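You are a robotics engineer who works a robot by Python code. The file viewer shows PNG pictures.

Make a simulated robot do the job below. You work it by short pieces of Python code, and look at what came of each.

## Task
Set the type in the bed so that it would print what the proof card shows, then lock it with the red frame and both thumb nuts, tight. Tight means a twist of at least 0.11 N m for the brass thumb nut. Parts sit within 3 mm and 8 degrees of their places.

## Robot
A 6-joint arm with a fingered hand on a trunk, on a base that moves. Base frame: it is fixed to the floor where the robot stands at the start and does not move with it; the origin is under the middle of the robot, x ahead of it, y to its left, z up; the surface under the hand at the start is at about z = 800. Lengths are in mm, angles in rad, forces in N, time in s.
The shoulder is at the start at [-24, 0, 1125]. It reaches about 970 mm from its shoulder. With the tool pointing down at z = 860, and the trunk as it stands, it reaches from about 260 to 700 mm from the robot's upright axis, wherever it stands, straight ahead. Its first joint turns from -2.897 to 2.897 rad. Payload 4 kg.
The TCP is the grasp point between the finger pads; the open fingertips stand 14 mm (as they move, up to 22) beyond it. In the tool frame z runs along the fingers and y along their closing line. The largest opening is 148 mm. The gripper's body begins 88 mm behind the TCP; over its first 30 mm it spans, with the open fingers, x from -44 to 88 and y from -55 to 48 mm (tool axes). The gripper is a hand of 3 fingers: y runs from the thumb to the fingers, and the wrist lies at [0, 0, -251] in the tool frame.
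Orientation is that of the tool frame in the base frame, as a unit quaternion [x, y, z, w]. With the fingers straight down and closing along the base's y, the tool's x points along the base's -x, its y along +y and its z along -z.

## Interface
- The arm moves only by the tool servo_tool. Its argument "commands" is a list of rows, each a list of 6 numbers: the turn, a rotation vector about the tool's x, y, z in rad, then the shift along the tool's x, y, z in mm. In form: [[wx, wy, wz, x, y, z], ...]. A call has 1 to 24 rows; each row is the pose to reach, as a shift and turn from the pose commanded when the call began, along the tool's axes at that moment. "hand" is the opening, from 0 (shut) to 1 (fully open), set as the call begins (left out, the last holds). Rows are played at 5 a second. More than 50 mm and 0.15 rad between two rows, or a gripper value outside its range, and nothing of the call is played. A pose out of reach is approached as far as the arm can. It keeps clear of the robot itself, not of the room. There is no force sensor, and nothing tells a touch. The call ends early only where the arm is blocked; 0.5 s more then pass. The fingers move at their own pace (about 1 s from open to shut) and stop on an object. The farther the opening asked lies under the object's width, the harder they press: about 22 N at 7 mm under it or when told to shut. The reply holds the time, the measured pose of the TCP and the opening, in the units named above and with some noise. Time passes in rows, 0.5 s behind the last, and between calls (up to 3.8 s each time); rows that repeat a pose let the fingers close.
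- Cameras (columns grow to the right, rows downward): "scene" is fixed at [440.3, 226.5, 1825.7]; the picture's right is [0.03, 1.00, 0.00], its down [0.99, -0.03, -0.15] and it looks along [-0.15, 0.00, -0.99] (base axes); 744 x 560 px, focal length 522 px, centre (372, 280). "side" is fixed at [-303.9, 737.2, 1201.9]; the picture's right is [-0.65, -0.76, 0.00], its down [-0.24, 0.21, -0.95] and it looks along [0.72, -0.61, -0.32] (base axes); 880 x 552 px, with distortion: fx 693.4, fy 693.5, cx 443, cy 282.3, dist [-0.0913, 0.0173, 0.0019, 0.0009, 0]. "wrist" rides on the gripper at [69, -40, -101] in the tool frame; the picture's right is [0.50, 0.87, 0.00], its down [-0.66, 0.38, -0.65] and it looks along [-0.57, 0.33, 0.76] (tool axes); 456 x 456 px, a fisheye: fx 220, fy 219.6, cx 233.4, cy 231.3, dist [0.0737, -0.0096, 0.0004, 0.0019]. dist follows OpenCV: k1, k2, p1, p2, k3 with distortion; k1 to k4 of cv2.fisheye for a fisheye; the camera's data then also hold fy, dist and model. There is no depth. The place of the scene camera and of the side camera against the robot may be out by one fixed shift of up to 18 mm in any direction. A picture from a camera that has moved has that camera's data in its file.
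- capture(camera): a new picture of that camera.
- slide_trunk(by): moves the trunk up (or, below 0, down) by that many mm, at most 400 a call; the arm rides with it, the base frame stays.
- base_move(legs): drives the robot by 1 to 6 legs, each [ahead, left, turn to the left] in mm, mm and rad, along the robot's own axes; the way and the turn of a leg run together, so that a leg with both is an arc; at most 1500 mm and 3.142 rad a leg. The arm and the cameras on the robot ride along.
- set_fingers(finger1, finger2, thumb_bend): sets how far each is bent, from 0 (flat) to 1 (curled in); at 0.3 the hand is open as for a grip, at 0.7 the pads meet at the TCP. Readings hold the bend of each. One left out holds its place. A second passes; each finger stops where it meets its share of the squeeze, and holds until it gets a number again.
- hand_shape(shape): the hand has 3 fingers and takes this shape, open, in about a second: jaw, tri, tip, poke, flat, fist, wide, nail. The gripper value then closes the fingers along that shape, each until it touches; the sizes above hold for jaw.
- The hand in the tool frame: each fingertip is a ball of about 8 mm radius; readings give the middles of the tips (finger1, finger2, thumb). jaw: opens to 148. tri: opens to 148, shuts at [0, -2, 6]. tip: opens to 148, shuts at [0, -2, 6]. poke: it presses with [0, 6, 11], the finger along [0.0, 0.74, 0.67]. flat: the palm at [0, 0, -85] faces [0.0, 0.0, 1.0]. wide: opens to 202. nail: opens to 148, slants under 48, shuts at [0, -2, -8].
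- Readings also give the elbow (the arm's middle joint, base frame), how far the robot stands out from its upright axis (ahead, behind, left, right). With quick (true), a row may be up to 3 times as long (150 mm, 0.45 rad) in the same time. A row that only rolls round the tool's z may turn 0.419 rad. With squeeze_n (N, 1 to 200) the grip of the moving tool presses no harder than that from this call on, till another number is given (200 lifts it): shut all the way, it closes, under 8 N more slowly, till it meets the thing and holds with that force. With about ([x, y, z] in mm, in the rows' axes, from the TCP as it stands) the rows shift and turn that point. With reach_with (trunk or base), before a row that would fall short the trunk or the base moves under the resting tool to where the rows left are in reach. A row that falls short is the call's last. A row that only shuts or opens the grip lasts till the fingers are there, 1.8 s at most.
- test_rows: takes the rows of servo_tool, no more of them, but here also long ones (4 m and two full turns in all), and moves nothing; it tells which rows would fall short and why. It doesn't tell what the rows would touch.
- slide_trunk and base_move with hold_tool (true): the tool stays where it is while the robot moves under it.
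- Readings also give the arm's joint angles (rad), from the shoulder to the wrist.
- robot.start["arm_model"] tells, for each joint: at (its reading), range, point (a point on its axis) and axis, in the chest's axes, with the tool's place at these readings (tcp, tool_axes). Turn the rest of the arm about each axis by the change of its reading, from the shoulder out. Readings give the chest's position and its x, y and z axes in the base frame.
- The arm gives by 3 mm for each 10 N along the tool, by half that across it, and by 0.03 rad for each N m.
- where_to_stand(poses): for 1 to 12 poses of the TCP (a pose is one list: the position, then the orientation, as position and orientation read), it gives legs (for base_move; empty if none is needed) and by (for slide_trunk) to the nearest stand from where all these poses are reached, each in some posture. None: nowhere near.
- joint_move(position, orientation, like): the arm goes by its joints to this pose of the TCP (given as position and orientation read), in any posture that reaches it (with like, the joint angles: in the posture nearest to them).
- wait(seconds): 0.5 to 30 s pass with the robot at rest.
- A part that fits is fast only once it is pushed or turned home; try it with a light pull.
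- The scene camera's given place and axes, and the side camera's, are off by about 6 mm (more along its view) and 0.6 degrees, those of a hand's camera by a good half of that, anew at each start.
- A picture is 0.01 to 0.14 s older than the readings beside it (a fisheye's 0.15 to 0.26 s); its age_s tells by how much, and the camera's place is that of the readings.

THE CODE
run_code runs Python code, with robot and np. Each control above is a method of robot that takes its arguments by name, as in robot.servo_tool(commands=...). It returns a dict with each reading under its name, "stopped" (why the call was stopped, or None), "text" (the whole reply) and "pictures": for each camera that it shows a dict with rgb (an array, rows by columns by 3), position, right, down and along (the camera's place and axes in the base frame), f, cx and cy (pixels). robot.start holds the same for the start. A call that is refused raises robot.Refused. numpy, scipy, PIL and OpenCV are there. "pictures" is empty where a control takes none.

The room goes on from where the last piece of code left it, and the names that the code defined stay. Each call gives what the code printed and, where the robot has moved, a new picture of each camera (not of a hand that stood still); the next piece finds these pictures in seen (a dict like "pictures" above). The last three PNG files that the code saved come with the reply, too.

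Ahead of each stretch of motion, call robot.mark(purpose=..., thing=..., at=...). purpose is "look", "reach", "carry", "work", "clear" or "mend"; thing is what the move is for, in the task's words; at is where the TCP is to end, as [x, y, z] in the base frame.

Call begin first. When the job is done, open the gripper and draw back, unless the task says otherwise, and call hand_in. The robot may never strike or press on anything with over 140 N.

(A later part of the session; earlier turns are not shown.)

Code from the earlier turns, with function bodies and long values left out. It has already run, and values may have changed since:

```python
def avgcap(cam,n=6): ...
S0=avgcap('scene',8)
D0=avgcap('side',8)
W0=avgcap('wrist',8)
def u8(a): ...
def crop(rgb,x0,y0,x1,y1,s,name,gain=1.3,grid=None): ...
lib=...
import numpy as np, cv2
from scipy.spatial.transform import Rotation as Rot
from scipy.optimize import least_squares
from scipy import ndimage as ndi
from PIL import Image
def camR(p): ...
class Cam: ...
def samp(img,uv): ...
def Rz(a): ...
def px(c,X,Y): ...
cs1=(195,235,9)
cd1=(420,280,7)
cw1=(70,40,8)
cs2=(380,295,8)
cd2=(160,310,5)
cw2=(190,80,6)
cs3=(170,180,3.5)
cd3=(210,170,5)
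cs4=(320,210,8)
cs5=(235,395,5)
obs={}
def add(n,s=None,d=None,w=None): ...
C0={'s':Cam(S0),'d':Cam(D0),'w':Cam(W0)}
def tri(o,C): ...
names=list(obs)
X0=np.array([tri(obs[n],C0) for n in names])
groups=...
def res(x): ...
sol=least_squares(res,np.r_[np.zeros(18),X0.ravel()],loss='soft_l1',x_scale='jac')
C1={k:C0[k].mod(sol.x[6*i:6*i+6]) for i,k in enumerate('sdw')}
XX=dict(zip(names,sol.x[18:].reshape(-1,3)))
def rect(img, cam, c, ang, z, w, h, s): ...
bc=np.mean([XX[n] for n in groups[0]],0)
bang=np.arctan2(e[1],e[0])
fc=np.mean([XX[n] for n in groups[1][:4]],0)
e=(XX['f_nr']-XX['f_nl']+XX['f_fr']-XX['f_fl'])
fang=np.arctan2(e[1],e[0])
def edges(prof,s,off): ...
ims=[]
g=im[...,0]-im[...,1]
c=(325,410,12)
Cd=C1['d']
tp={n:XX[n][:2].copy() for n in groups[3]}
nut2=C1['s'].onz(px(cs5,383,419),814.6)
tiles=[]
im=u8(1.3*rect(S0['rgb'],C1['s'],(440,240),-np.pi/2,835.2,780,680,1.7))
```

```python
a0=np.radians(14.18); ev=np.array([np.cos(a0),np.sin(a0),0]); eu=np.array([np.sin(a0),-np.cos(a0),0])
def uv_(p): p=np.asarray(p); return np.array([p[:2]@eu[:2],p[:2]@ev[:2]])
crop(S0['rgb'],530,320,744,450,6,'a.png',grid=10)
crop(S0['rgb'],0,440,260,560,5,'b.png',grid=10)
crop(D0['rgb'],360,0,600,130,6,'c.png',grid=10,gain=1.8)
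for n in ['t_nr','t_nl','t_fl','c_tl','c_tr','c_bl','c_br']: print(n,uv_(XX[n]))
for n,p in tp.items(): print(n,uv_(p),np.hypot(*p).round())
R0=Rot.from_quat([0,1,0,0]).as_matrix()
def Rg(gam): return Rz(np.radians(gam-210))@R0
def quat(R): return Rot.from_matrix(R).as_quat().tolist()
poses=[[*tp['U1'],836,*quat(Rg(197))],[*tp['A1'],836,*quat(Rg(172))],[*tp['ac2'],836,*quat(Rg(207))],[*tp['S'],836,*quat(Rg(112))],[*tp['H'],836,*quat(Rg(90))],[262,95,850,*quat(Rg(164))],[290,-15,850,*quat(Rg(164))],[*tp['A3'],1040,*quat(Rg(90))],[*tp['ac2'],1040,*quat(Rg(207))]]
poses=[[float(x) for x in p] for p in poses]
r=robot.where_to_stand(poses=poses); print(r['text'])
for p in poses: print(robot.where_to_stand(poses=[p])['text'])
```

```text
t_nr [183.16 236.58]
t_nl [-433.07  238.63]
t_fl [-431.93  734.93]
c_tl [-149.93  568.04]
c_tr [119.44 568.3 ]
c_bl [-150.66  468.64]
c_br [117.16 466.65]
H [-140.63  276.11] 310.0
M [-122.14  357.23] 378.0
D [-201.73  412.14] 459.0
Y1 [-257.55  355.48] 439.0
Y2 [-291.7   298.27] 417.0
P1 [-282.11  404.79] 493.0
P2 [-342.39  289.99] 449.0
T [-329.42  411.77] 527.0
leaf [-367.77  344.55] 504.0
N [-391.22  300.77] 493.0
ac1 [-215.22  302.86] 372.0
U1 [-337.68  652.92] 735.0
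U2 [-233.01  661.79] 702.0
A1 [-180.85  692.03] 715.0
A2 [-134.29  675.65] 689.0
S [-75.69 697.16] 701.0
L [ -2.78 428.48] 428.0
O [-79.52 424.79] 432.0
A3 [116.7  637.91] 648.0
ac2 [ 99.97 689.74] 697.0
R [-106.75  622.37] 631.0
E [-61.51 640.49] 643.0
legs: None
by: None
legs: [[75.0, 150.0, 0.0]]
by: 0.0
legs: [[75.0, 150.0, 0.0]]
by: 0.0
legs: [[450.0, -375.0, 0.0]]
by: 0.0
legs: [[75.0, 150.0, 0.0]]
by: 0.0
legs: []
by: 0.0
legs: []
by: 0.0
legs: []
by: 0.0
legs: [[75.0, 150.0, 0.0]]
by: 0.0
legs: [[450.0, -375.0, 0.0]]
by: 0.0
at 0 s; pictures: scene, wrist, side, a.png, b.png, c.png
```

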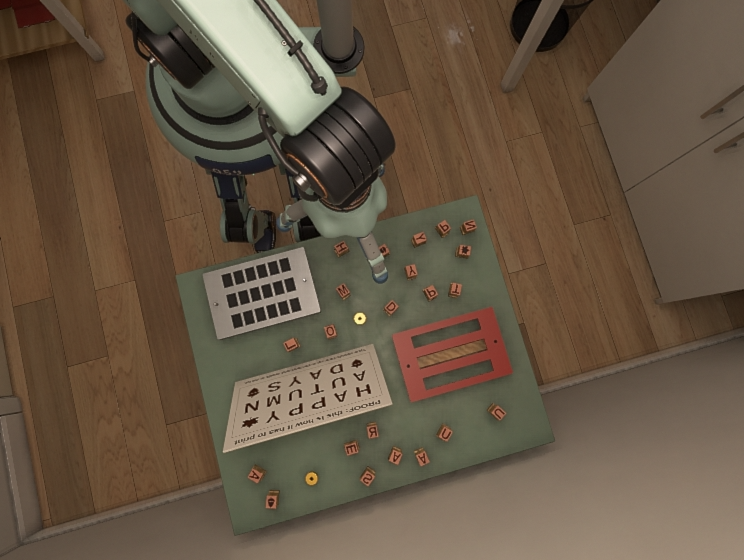

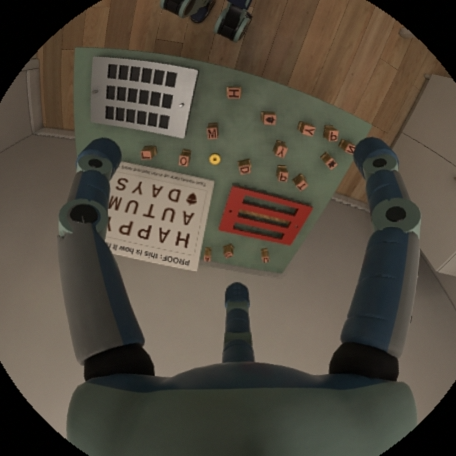

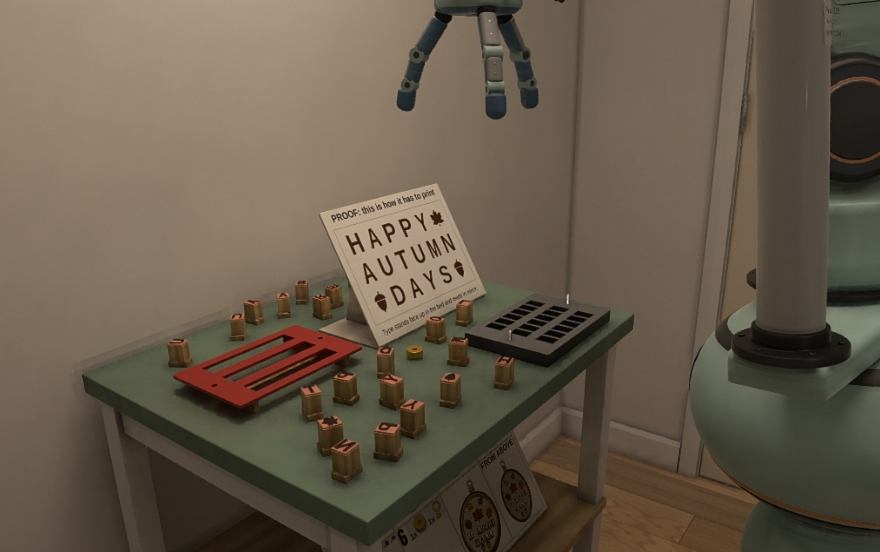

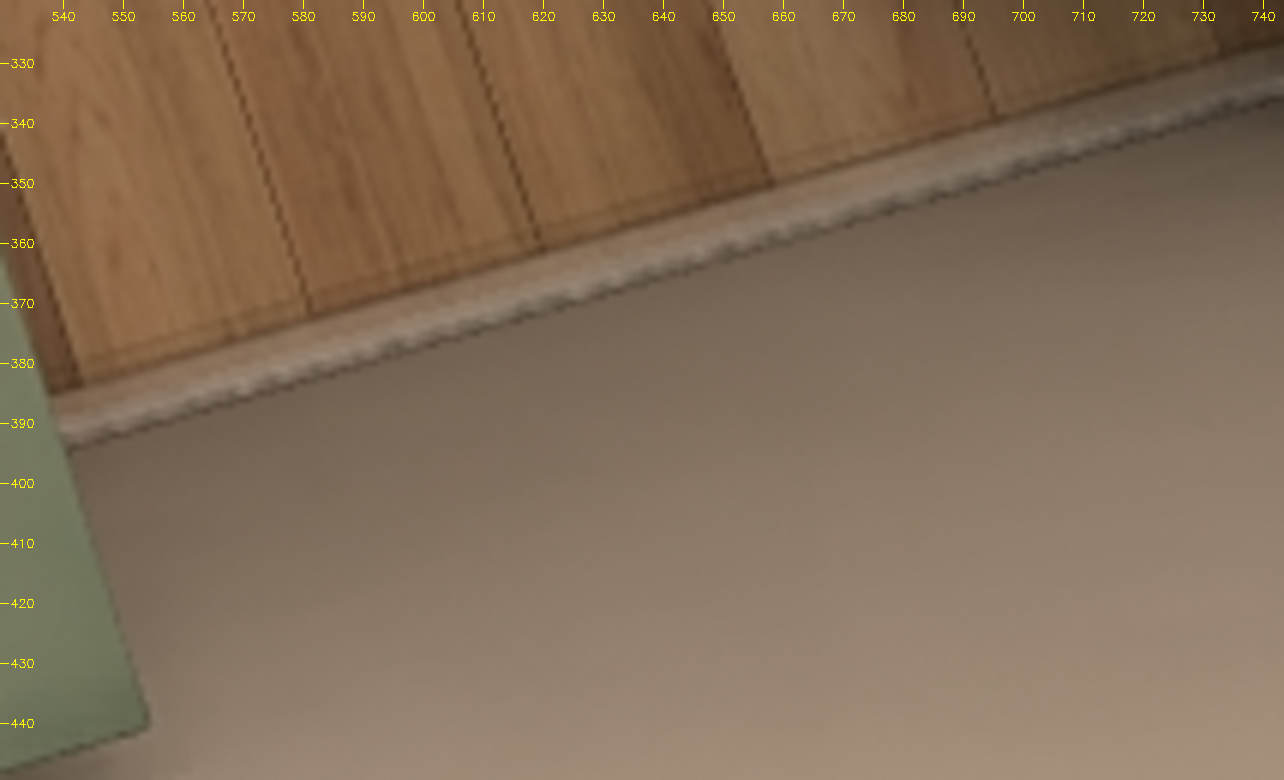

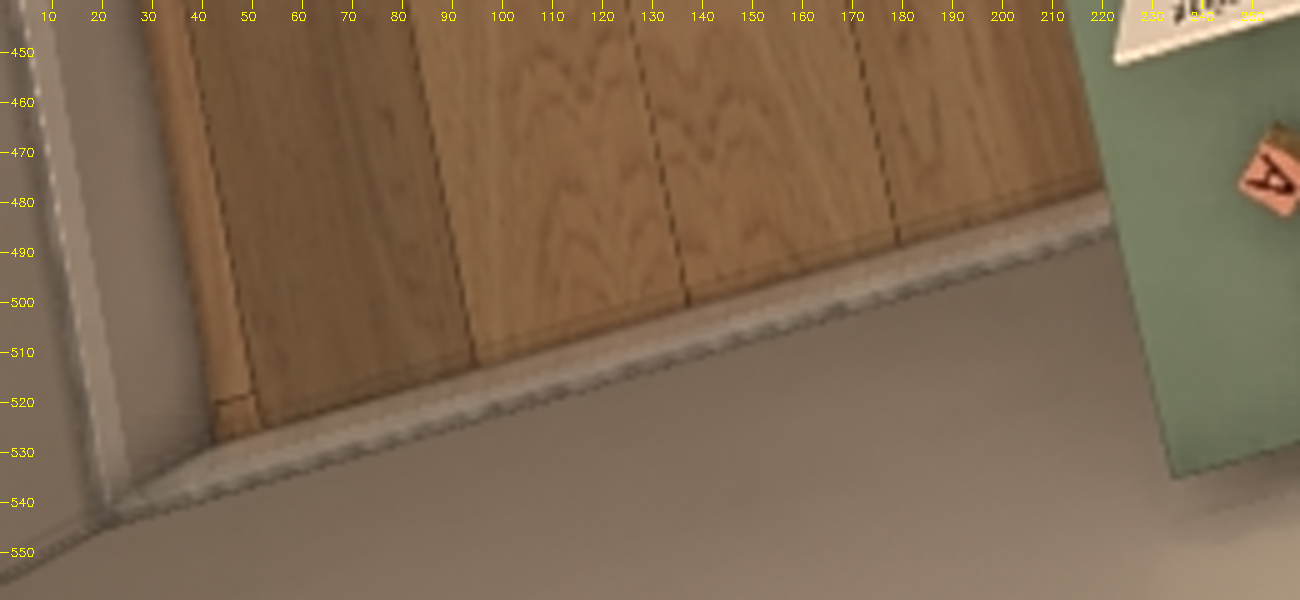

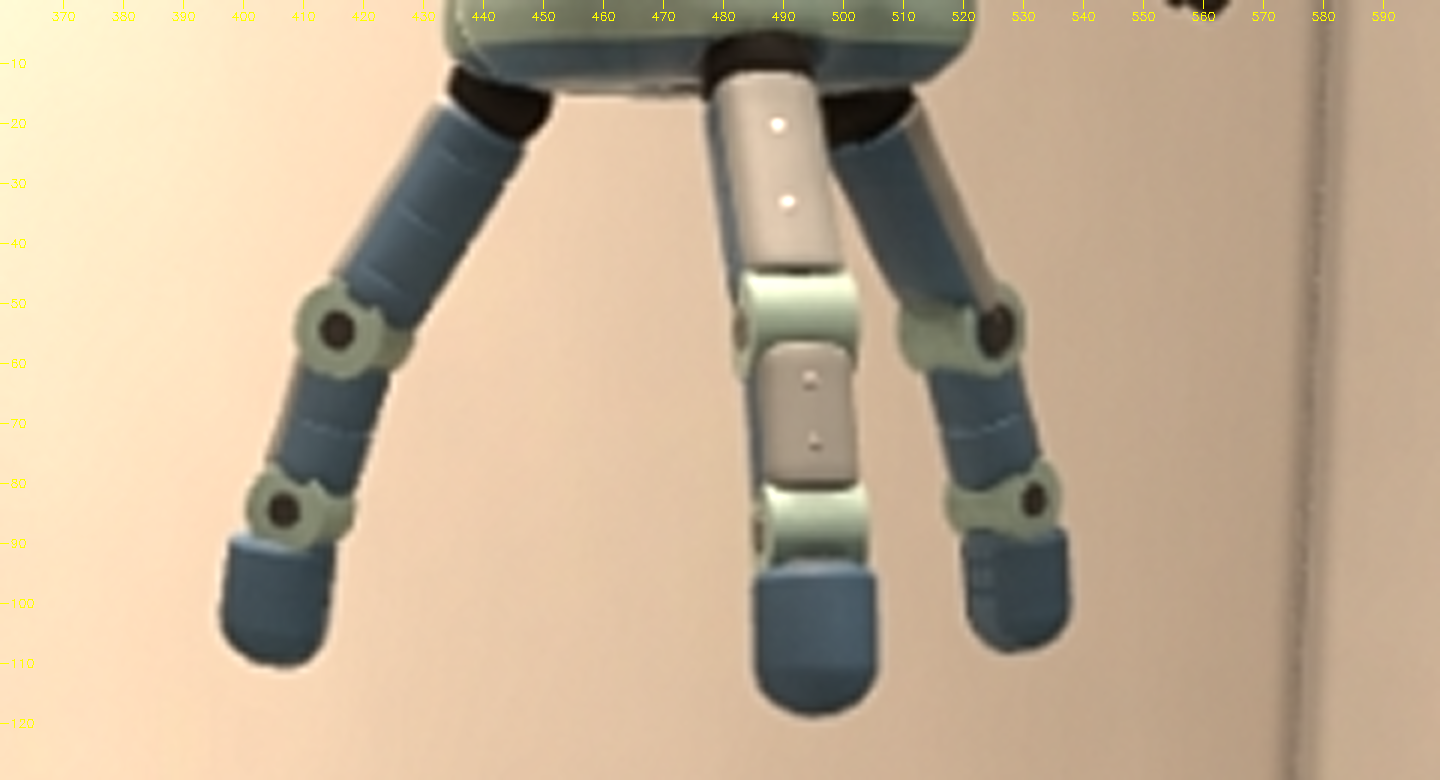

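```python
for c,pts in [((530,320,6),[(50,392),(770,185),(1230,58)]),((0,440,5),[(220,440),(690,305),(1100,190)])]:
    for p in pts: print('skirting foot',uv_(C1['s'].onz(px(c,*p),0)))
print('feet',uv_(C1['s'].onz(np.array([265,251.]),40)),uv_(C1['s'].onz(np.array([235,241.]),200)),uv_(C1['s'].onz(np.array([300,241.]),200)))
AM=robot.start['arm_model']
def fk(q,chp,chR):
    p=np.array(AM['tcp']); R=np.array(AM['tool_axes']).T; pts=[np.array(x) for x in AM['point']]
    for i in range(6,-1,-1):
        ax=np.array(AM['axis'][i]); 
        if not ax.any(): continue
        Q=Rot.from_rotvec(ax/np.linalg.norm(ax)*(q[i]-AM['at'][i])).as_matrix(); o=np.array(AM['point'][i])
        p=o+Q@(p-o); R=Q@R
        for j in range(i+1,7): pts[j]=o+Q@(pts[j]-o)
    return chp+chR@p, chR@R, [chp+chR@x for x in pts]
chp0=np.array(robot.start['chest position']); chR0=np.array(robot.start['chest axes']).T
print(fk(AM['at'],chp0,chR0)[:2])
def ik(p,R,q0=None,chp=chp0,chR=chR0):
    idx=[0,1,3,4,5,6]; q0=np.array(AM['at'] if q0 is None else q0,float)
    def f(x):
        q=np.zeros(7);q[idx]=x; P,Q,_=fk(q,chp,chR); return np.r_[P-p,300*Rot.from_matrix(Q@R.T).as_rotvec()]
    s=least_squares(f,q0[idx]); q=np.zeros(7);q[idx]=s.x; return q,np.abs(s.fun).max()
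Pc=np.array(robot.start['position']); Rc=Rot.from_quat(robot.start['orientation']).as_matrix()
def row(p,R,P0,R0_): return [float(x) for x in np.r_[Rot.from_matrix(R0_.T@R).as_rotvec(),R0_.T@(np.array(p)-P0)]]
for p in [[680,72,836],[693,72,836],[720,72,836],[760,72,836],[627,345,836],[550,487,836],[262,95,850],[240,85,850],[220,80,850],[200,70,850]]:
    q,e=ik(np.array(p),Rg(180)); print(p,q,round(e,1))
    print('   ',robot.test_rows(commands=[row(p,Rg(180),Pc,Rc)])['text'])
```

```text
skirting foot [-680.33  744.16]
skirting foot [-1121.71   746.06]
skirting foot [-1409.12   750.17]
skirting foot [1016.51  738.5 ]
skirting foot [708.18 739.92]
skirting foot [434.37 742.9 ]
feet [100.2   51.76] [162.71  34.78] [-33.55  88.91]
(array([ 264.15,  222.7 , 1137.84]), array([[-1.,  0.,  0.],
       [ 0.,  1.,  0.],
       [-0., -0., -1.]]))
[680, 72, 836] [-0.1   1.2   0.    0.61 -0.01  1.2  -0.94] 0.0
    every row is in reach
fingertips at the last pose, as now bent (base frame): [[638.0, 143.0, 830.0], [761.0, 72.0, 830.0], [638.0, 1.0, 830.0]]
[693, 72, 836] [-0.1   1.33  0.    0.34 -0.01  1.34 -0.95] 0.0
    every row is in reach
fingertips at the last pose, as now bent (base frame): [[651.0, 143.0, 830.0], [774.0, 72.0, 830.0], [651.0, 1.0, 830.0]]
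[720, 72, 836] [-0.1   1.39  0.    0.21 -0.01  1.37 -0.95] 14.9
    would fall short: row 1 (row 1: the arm is stretched; short by 29.0 mm and 0.017 rad; no clear posture reaches the last pose from here; it does with the base 100.0 mm ahead and 0.0 to the left; it does with the tool turned by [0.14, -0.506, 0.0] rad about the base axes; with reach_with the robot looks for a place from which the rows are in reach)
fingertips at the last pose, as now bent (base frame): [[678.0, 143.0, 830.0], [801.0, 72.0, 830.0], [678.0, 1.0, 830.0]]
[760, 72, 836] [-0.09  1.39  0.    0.21 -0.01  1.3  -0.95] 38.4
    would fall short: row 1 (row 1: the arm is stretched; short by 76.0 mm and 0.07 rad; no clear posture reaches the last pose from here; it does with the base 200.0 mm ahead and 0.0 to the left; it does with the tool turned by [0.14, -0.506, 0.0] rad about the base axes; with reach_with the robot looks for a place from which the rows are in reach)
fingertips at the last pose, as now bent (base frame): [[718.0, 143.0, 830.0], [841.0, 72.0, 829.0], [718.0, 1.0, 830.0]]
[627, 345, 836] [-0.49  1.41  0.    0.21 -0.06  1.38 -0.55] 7.5
    would fall short: row 1 (row 1: the arm is stretched; short by 16.0 mm and 0.017 rad; no clear posture reaches the last pose from here; it does with the base 100.0 mm ahead and 0.0 to the left; it does with the tool turned by [0.454, -0.262, 0.0] rad about the base axes; with reach_with the robot looks for a place from which the rows are in reach)
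fingertips at the last pose, as now bent (base frame): [[585.0, 416.0, 830.0], [708.0, 345.0, 830.0], [585.0, 274.0, 830.0]]
[550, 487, 836] [-0.7   1.42  0.    0.21 -0.09  1.36 -0.34] 13.6
    would fall short: row 1 (row 1: the arm is stretched; short by 36.0 mm and 0.035 rad; no clear posture reaches the last pose from here; it does with the base 71.0 mm ahead and 71.0 to the left; it does with the tool turned by [0.454, -0.262, 0.0] rad about the base axes; with reach_with the robot looks for a place from which the rows are in reach)
fingertips at the last pose, as now bent (base frame): [[508.0, 558.0, 830.0], [631.0, 487.0, 830.0], [508.0, 416.0, 830.0]]
[262, 95, 850] [-0.32  0.37  0.    2.49 -0.27  0.16 -0.47] 0.0
    every row is in reach
fingertips at the last pose, as now bent (base frame): [[220.0, 166.0, 844.0], [343.0, 95.0, 844.0], [220.0, 24.0, 844.0]]
[240, 85, 850] [-0.31  0.35  0.    2.56 -0.39  0.11 -0.36] 0.0
    would fall short: row 1 (row 1: joint 3 at its end (1 is at the shoulder); short by 11.0 mm and 0.017 rad; the last pose is in reach with the trunk moved by -50.0 mm; with reach_with the robot looks for a place from which the rows are in reach)
fingertips at the last pose, as now bent (base frame): [[198.0, 156.0, 845.0], [321.0, 85.0, 844.0], [198.0, 14.0, 845.0]]
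[220, 80, 850] [-0.31  0.34  0.    2.63 -0.66  0.07 -0.08] 0.0
    would fall short: row 1 (row 1: joint 3 at its end (1 is at the shoulder); short by 77.0 mm and 0.122 rad; the last pose is in reach with the trunk moved by -100.0 mm; with reach_with the robot looks for a place from which the rows are in reach)
fingertips at the last pose, as now bent (base frame): [[178.0, 151.0, 845.0], [301.0, 80.0, 844.0], [178.0, 9.0, 845.0]]
[200, 70, 850] [-0.3   0.32  0.    2.69 -1.57  0.04  0.82] 0.0
    would fall short: row 1 (row 1: joint 3 at its end (1 is at the shoulder); short by 108.0 mm and 0.175 rad; the last pose is in reach with the trunk moved by -200.0 mm; with reach_with the robot looks for a place from which the rows are in reach)
fingertips at the last pose, as now bent (base frame): [[158.0, 141.0, 845.0], [281.0, 70.0, 844.0], [158.0, -1.0, 845.0]]
at 0 s; pictures: scene, wrist, side
```

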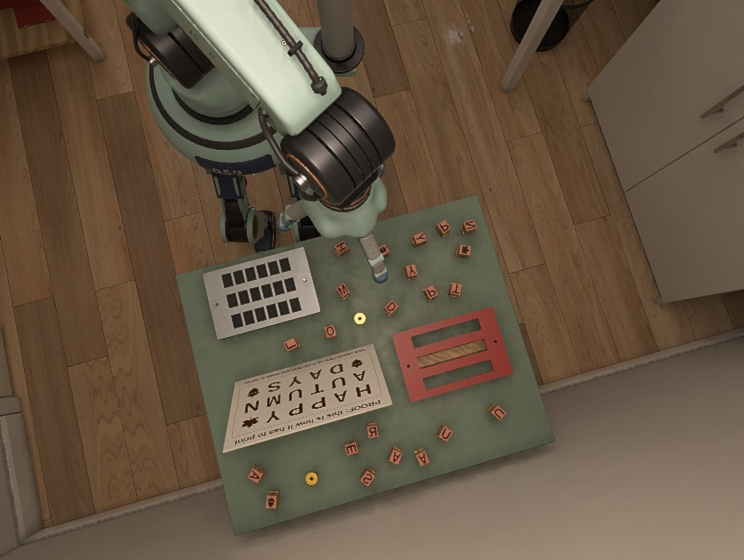

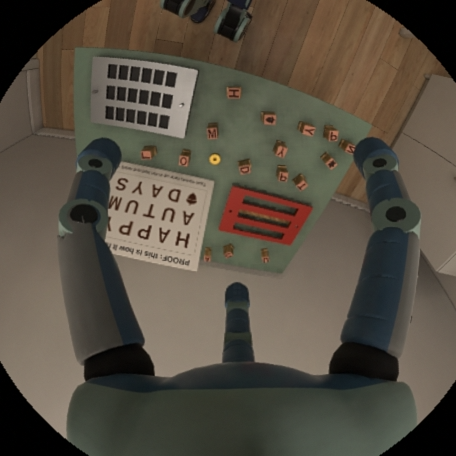

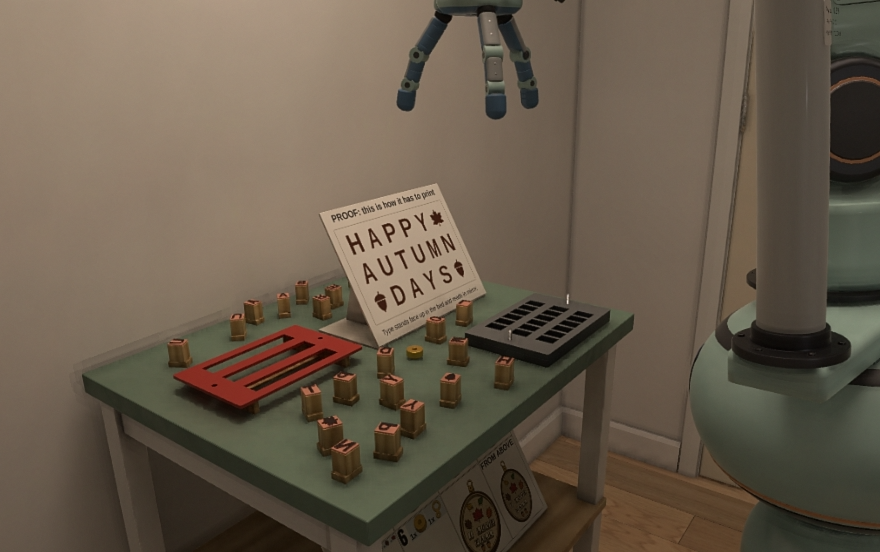

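```python
lib2=r'''
R0=Rot.from_quat([0,1,0,0]).as_matrix()
def Rg(gam,lean=(0,0)): return Rot.from_rotvec(np.radians([lean[0],lean[1],0.])).as_matrix()@Rz(np.radians(gam-210))@R0
def Rof(s): return Rg(s[3],s[4:6])
def st(p,gam,lean=(0,0)): return np.array([p[0],p[1],p[2],gam,lean[0],lean[1]],float)
def row(p,R,P0,R0_): return [float(x) for x in np.r_[Rot.from_matrix(R0_.T@R).as_rotvec(),R0_.T@(np.array(p)-P0)]]
def plan(pts,vmax=42.,wmax=8.2,blend=40.,ease=True,nmin=1):
    pts=[np.array(p,float) for p in pts]; dense=[pts[0]]
    for i in range(1,len(pts)-1):
        a,b,c=pts[i-1],pts[i],pts[i+1]; la=np.linalg.norm((b-a)[:3])+1e-9; lc=np.linalg.norm((c-b)[:3])+1e-9
        p=b+(a-b)*min(0.5,blend/la); q=b+(c-b)*min(0.5,blend/lc)
        for t in np.linspace(0,1,12): dense.append((1-t)**2*p+2*t*(1-t)*b+t*t*q)
    dense.append(pts[-1]); D=np.array(dense); d=np.diff(D,axis=0)
    cost=np.maximum(np.linalg.norm(d[:,:3],axis=1)/vmax,np.linalg.norm(d[:,3:],axis=1)/wmax)+1e-9
    s=np.r_[0,np.cumsum(cost)]; L=s[-1]
    n=max(nmin,1)
    while True:
        k=np.arange(n); w=np.minimum(1,np.minimum((k+1)/2.0,(n-k)/2.5)) if ease else np.ones(n)
        if w.sum()>=L or n>200: break
        n+=1
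    t=np.cumsum(w)/w.sum()*L
    return np.array([np.interp(t,s,D[:,j]) for j in range(6)]).T
LOG=[]
def play(states,hand=None,test=False,**kw):
    global CMD,last
    states=list(states); first=True
    while states:
        n=len(states) if len(states)<=24 else min(24,(len(states)+1)//2) if len(states)<=48 else 24
        ch,states=states[:n],states[n:]
        rows=[row(s[:3],Rof(s),CMD[:3],Rof(CMD)) for s in ch]
        k=dict(kw)
        if hand is not None and first: k['hand']=float(hand)
        r=robot.servo_tool(commands=rows,**k); first=False; last=r
        LOG.append((np.array(ch[-1]),{a:b for a,b in r.items() if a!='pictures'}))
        if r['stopped']:
            print('STOPPED',r['text']); CMD=meas(r,CMD[3]*0+ch[-1][3]); raise RuntimeError('stopped')
        CMD=np.array(ch[-1])
    return r
def pose(r): return np.array(r['position'],float),Rot.from_quat(r['orientation']).as_matrix()
def meas(r,near=180):
    p,R=pose(r); z=R[:,2]; ax=np.cross([0,0,-1.],z); s=np.linalg.norm(ax); lv=ax/(s+1e-12)*np.arcsin(min(1,s))
    M=Rot.from_rotvec(lv).as_matrix().T@R@R0.T; g=np.degrees(np.arctan2(M[1,0],M[0,0]))+210; g=(g-near+180)%360-180+near
    return np.r_[p,g,np.degrees(lv[:2])]
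def go(*pts,hand=None,kw={},**pk): return play(plan([CMD]+list(pts),**pk),hand=hand,**kw)
def show(r=None):
    r=r or last; m=meas(r,CMD[3]); print('t',r['clock'],'cmd',CMD,'meas-cmd',m-CMD,'gap',r['finger_gap'],'tips',r['fingertips'],'q',r['joint angles'],'chest',r['chest position'])
def mark(purpose,thing,at): robot.mark(purpose=purpose,thing=thing,at=[float(round(x,1)) for x in at[:3]])
'''
open('lib2.py','w').write(lib2); exec(lib2)
CMD=st([265.2,222.7,1137.0],210)
Hh=st([233.2,204,885],150)
mark('reach','type H',[233.2,204,837])
r=go(CMD+(Hh-CMD)*0.55,hand=0.25); show(); print(r['text'])
W1=avgcap('wrist',4); D1=avgcap('side',3); print({k:v for k,v in W1['r'].items() if k!='pictures'})
W1['rd']=r
crop(D1['rgb'],360,0,640,280,4,'a.png',gain=1.6,grid=20); crop(W1['rgb'],0,0,456,456,3,'b.png',grid=20)
```

```text
t 1.7 cmd [247.6  212.41 998.4  177.     0.     0.  ] meas-cmd [-0.7   1.28  0.7  -0.1   0.22 -0.07] gap 54.3 tips [[26.2, 15.0, 6.0], [-27.2, 15.4, 6.1], [-0.3, -40.2, 6.2]] q [-0.698, 0.047, 0.0, 2.293, -0.131, 0.702, -0.199] chest [-54.5, 0.3, 1129.8]
clock: 1.7
position: [246.9, 213.7, 999.1]
orientation: [0.285, 0.959, 0.002, 0.0]
finger_gap: 54.3
shape: jaw
bend: [0.58, 0.58, 0.53]
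fingertips: [[26.2, 15.0, 6.0], [-27.2, 15.4, 6.1], [-0.3, -40.2, 6.2]]
joint angles: [-0.698, 0.047, 0.0, 2.293, -0.131, 0.702, -0.199]
elbow: [66.7, 36.2, 1490.8]
joints allow a turn about the tool's z of: [3.142, -2.793]
trunk travel left (down, up): [-275.0, 42.0]
robot x, y, heading: [-0.2, 0.6, 0.002]
stands out: [316.0, 278.0, 334.0, 260.0]
chest position: [-54.5, 0.3, 1129.8]
chest axes: [[0.9912, 0.0, -0.1322], [0.0, 1.0, 0.0], [0.1322, 0.0, 0.9912]]
{'stopped': None, 'text': 'taken', 'taken': ''}
at 2 s; pictures: scene, wrist, side, a.png, b.png
```

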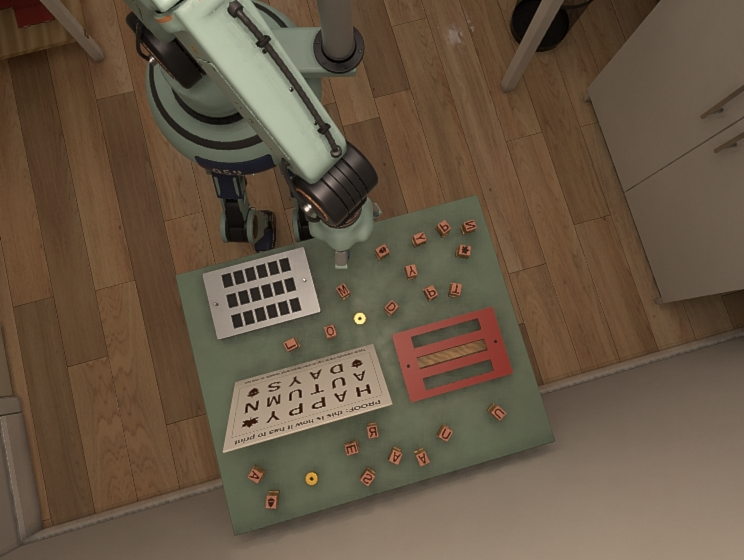

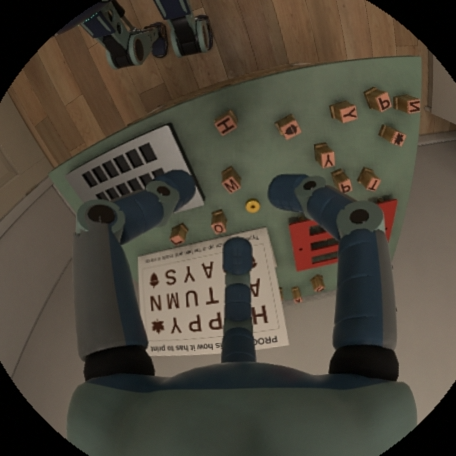

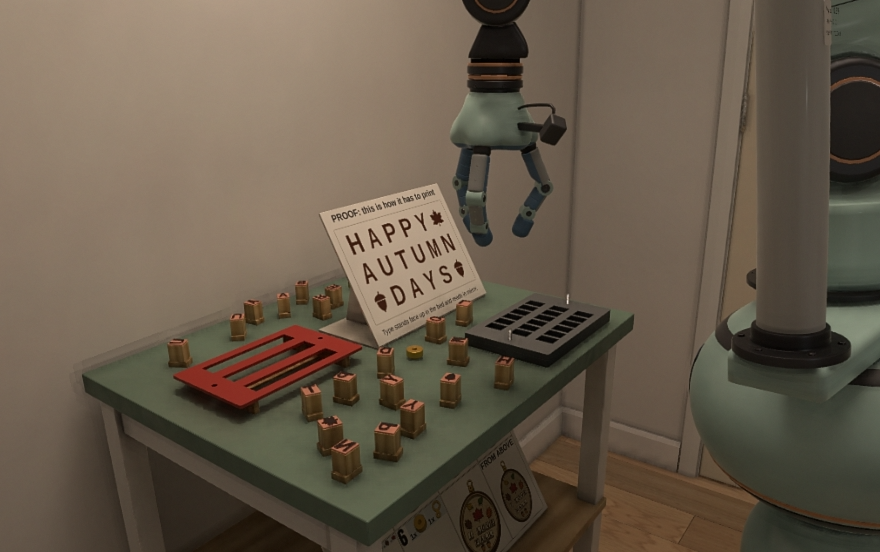

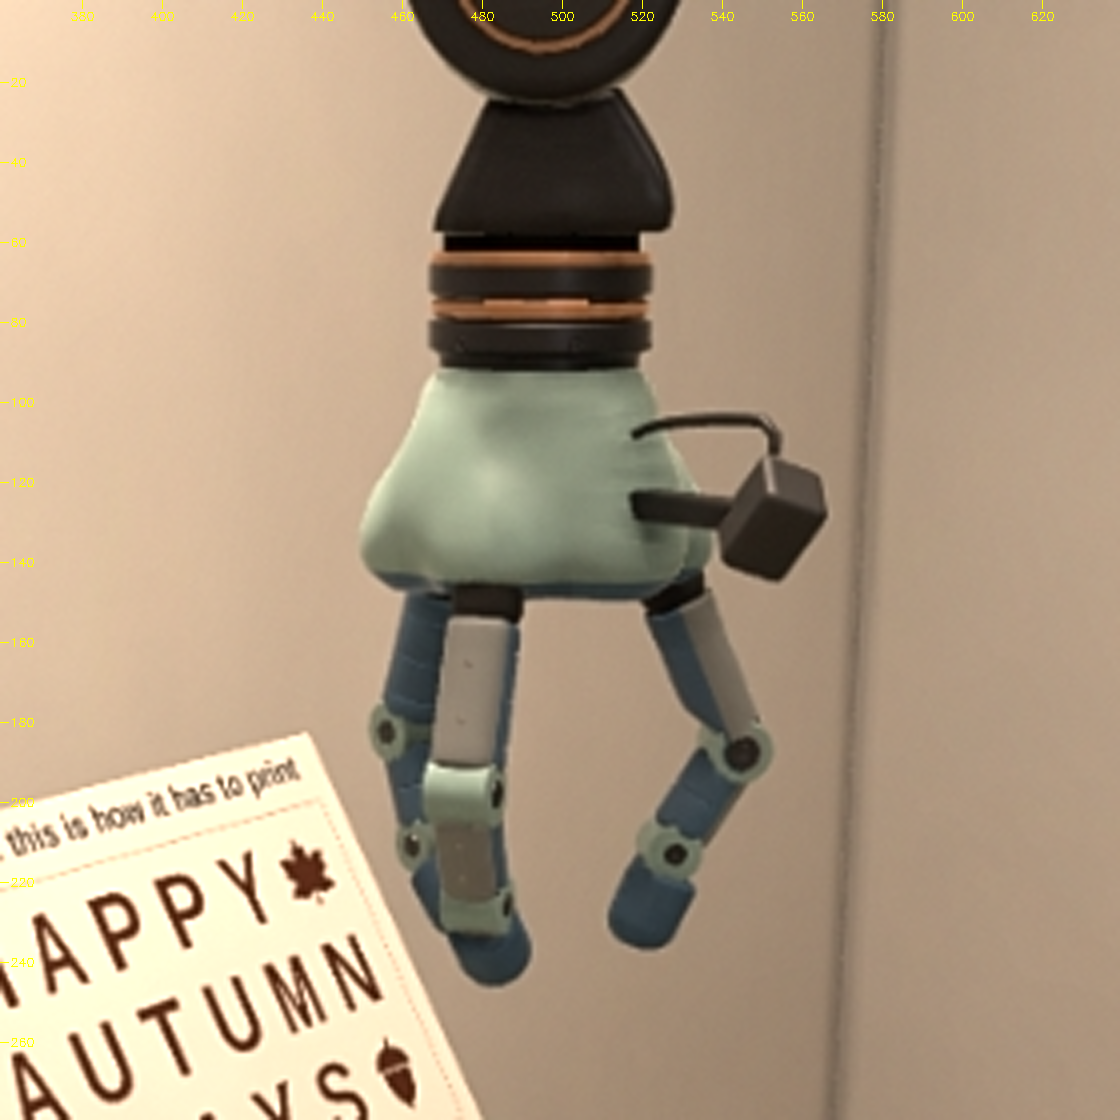

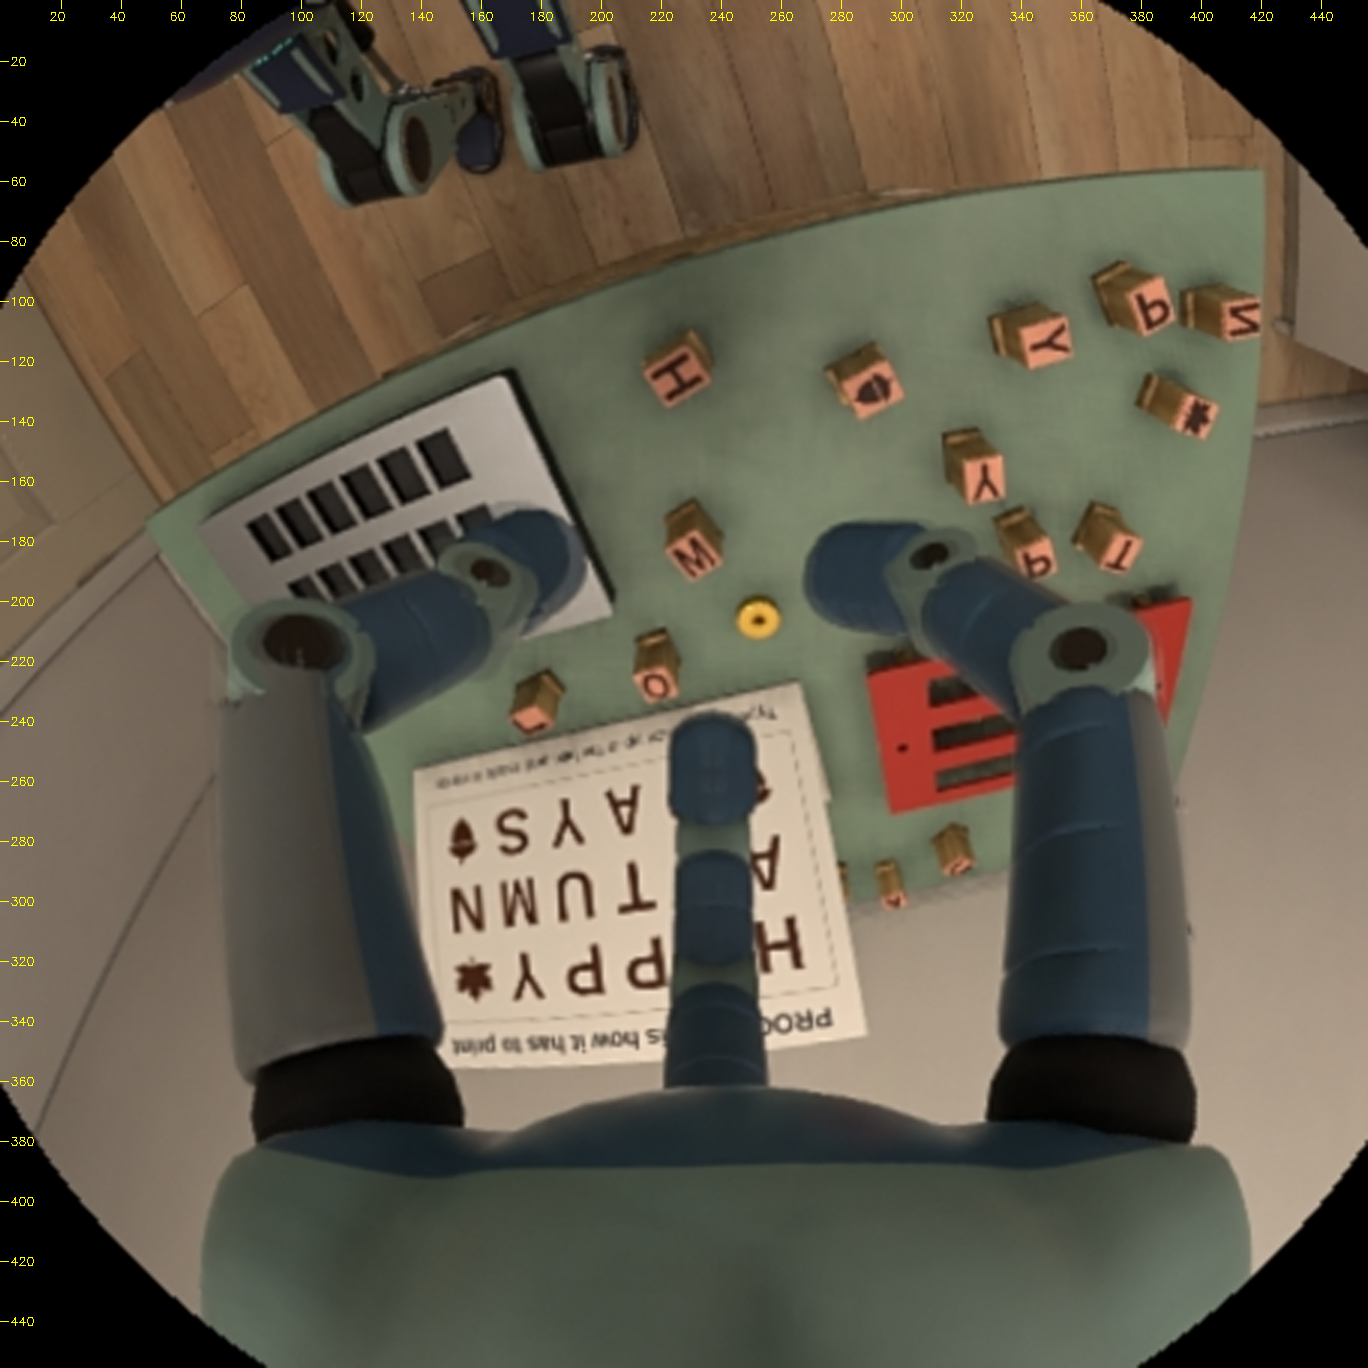

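```python
W1b=dict(seen['wrist']); W1b['rgb']=W1b['rgb'].astype(np.float32); S1=avgcap('scene',6)
r=go(st([233.2,204,872],150)); show()
W2=avgcap('wrist',5); D2=avgcap('side',4); W2['rd']=r
for k in range(3):
    p=robot.capture(camera='wrist')['pictures']['wrist']; print(p['position'],p['along'],p['age_s'])
crop(D2['rgb'],420,200,640,400,5,'a.png',gain=1.6,grid=20); crop(W2['rgb'],40,60,440,320,3.5,'b.png',grid=20)
```

```text
t 3.5 cmd [233.2 204.  872.  150.    0.    0. ] meas-cmd [ 0.9  -0.4   1.1  -0.1  -0.31 -0.08] gap 36.3 tips [[22.1, 13.7, 6.2], [-23.0, 12.9, 5.8], [0.5, -26.0, 6.0]] q [-0.672, 0.347, 0.0, 2.414, -0.304, 0.291, 0.436] chest [-54.4, 0.3, 1129.8]
[166.  244.5 973.4] [ 0.57 -0.33 -0.76] 0.207
[166.  244.5 973.4] [ 0.57 -0.33 -0.76] 0.207
[166.  244.5 973.4] [ 0.57 -0.33 -0.76] 0.207
at 4 s; pictures: scene, wrist, side, a.png, b.png
```

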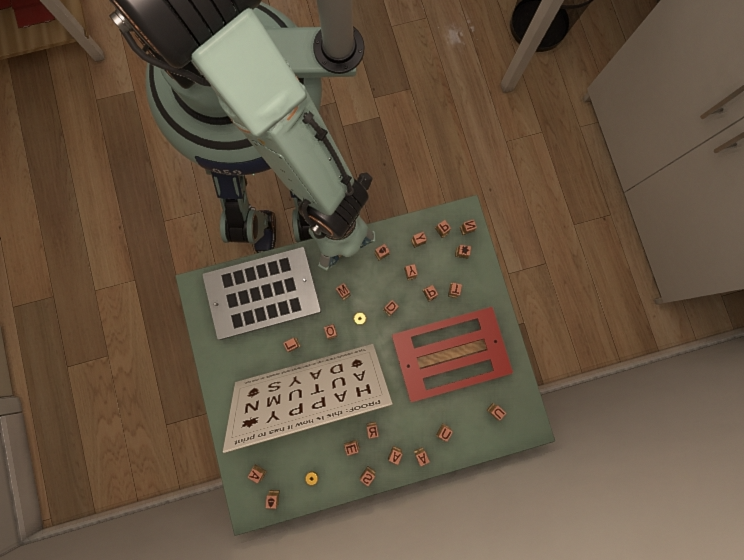

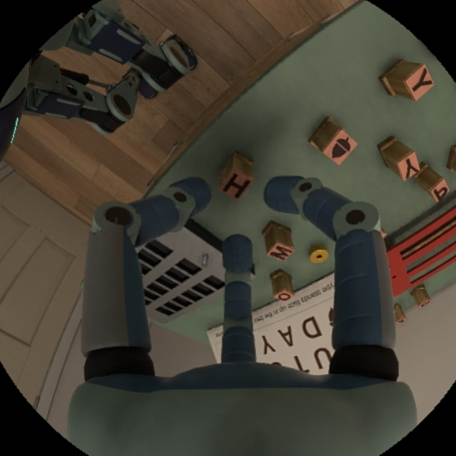

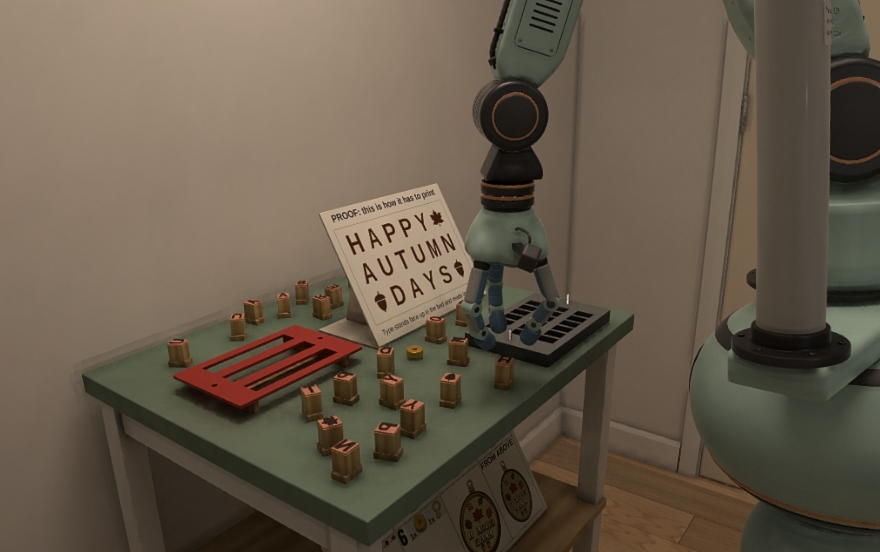

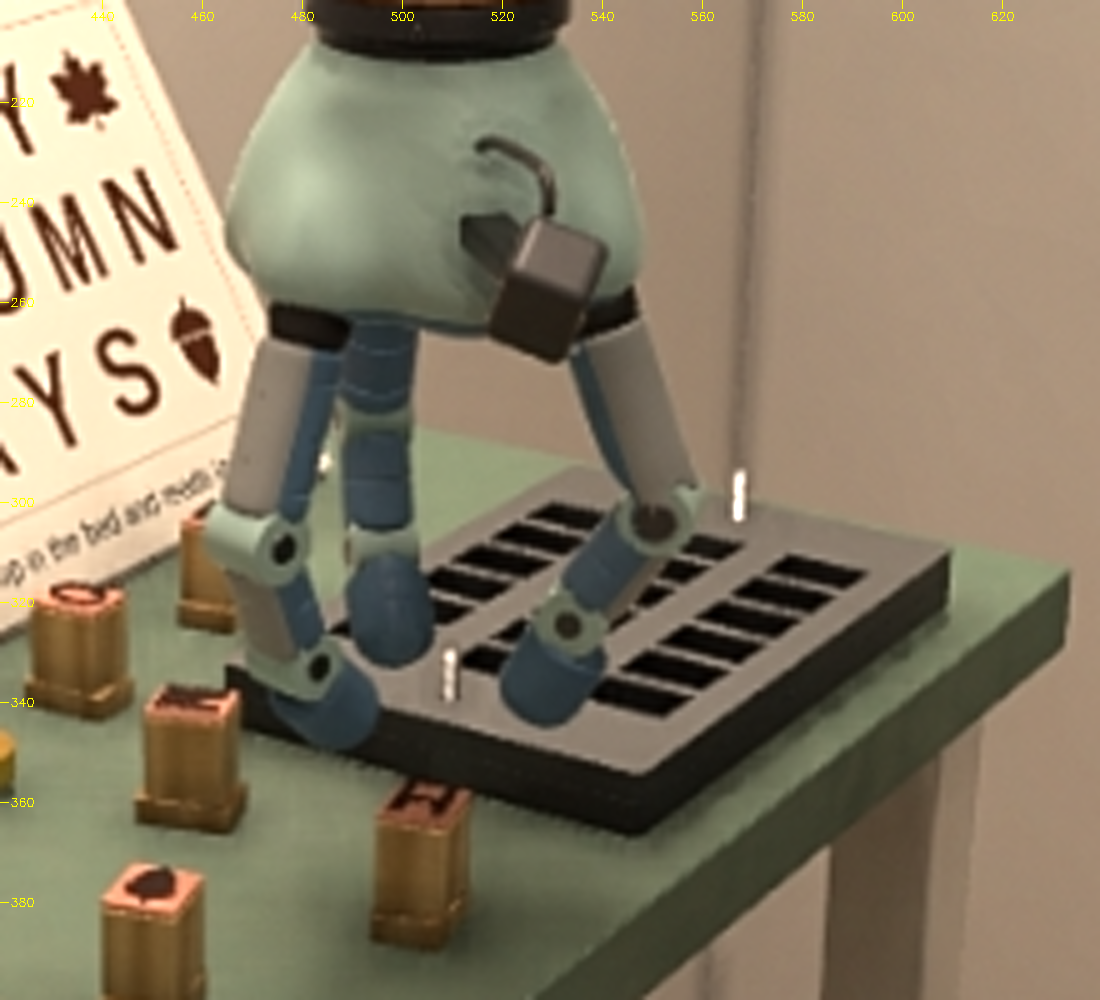

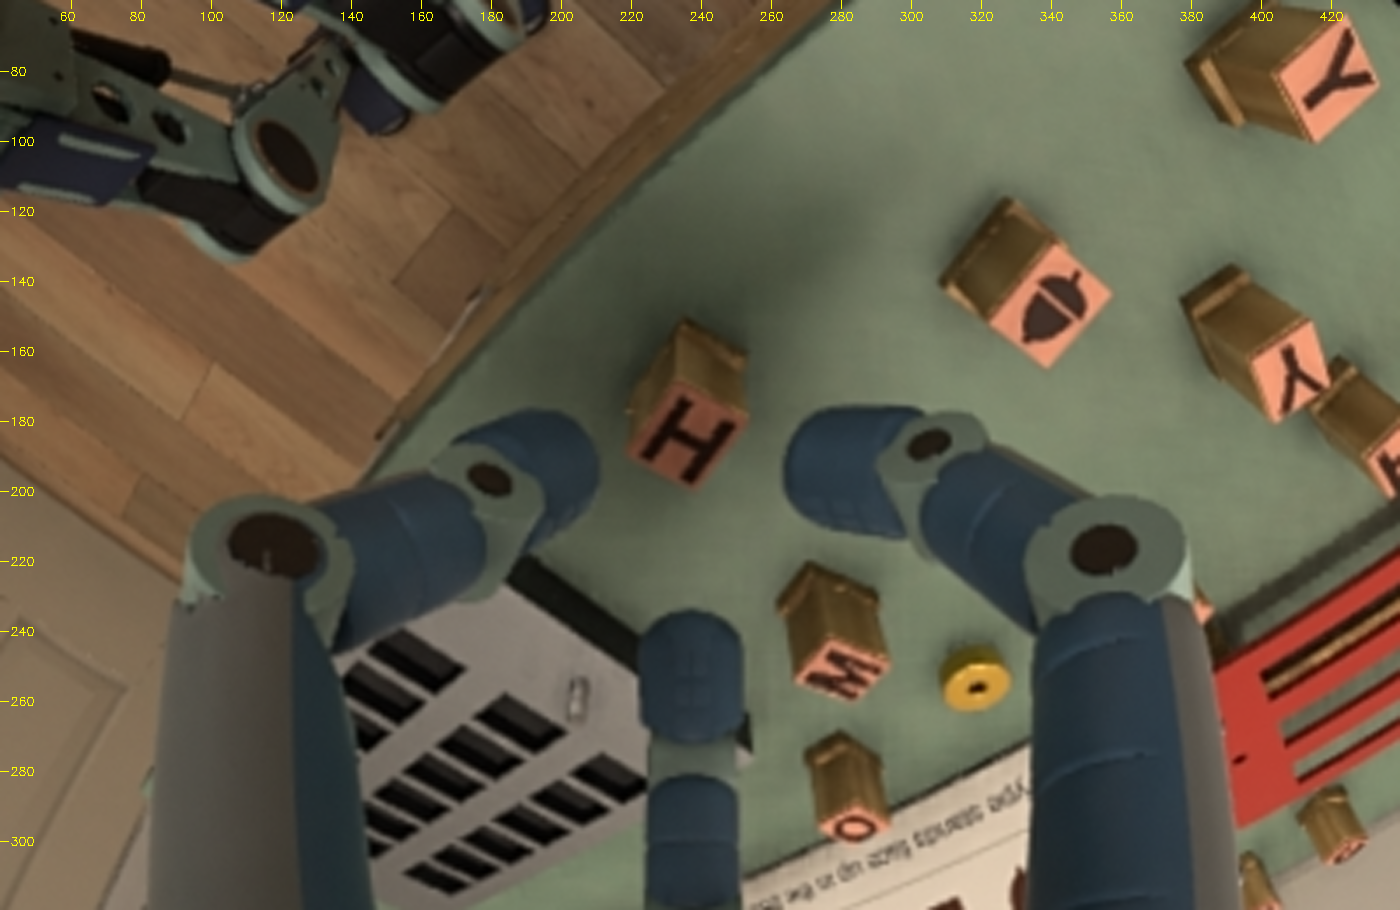

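```python
crop(W2['rgb'],210,140,270,205,16,'a.png',gain=1.8,grid=5); crop(W2['rgb'],295,50,445,190,8,'b.png',gain=1.6,grid=10); crop(W2['rgb'],130,210,340,325,7,'c.png',gain=1.8,grid=10)
import subprocess; print(subprocess.run('fc-list | head -30; nproc; python -c "import numba" ; python -c "import matplotlib; print(matplotlib.__file__)"',shell=True,capture_output=True,text=True))
for W,rd in [(W0,robot.start),(W1b,W1['rd']),(W2,W2['rd'])]:
    p,R=pose(rd); c=Cam(W); print(R.T@(c.t-p), Rot.from_matrix(R.T@c.R).as_rotvec()*57.3)
```

```text
[  68.4   -39.   -101.54] [-36.82 -21.3   57.41]
[  68.78  -38.77 -100.47] [-36.97 -21.4   57.22]
[  68.85  -38.79 -100.62] [-36.88 -21.26  57.35]
at 4 s; pictures: a.png, b.png, c.png
```

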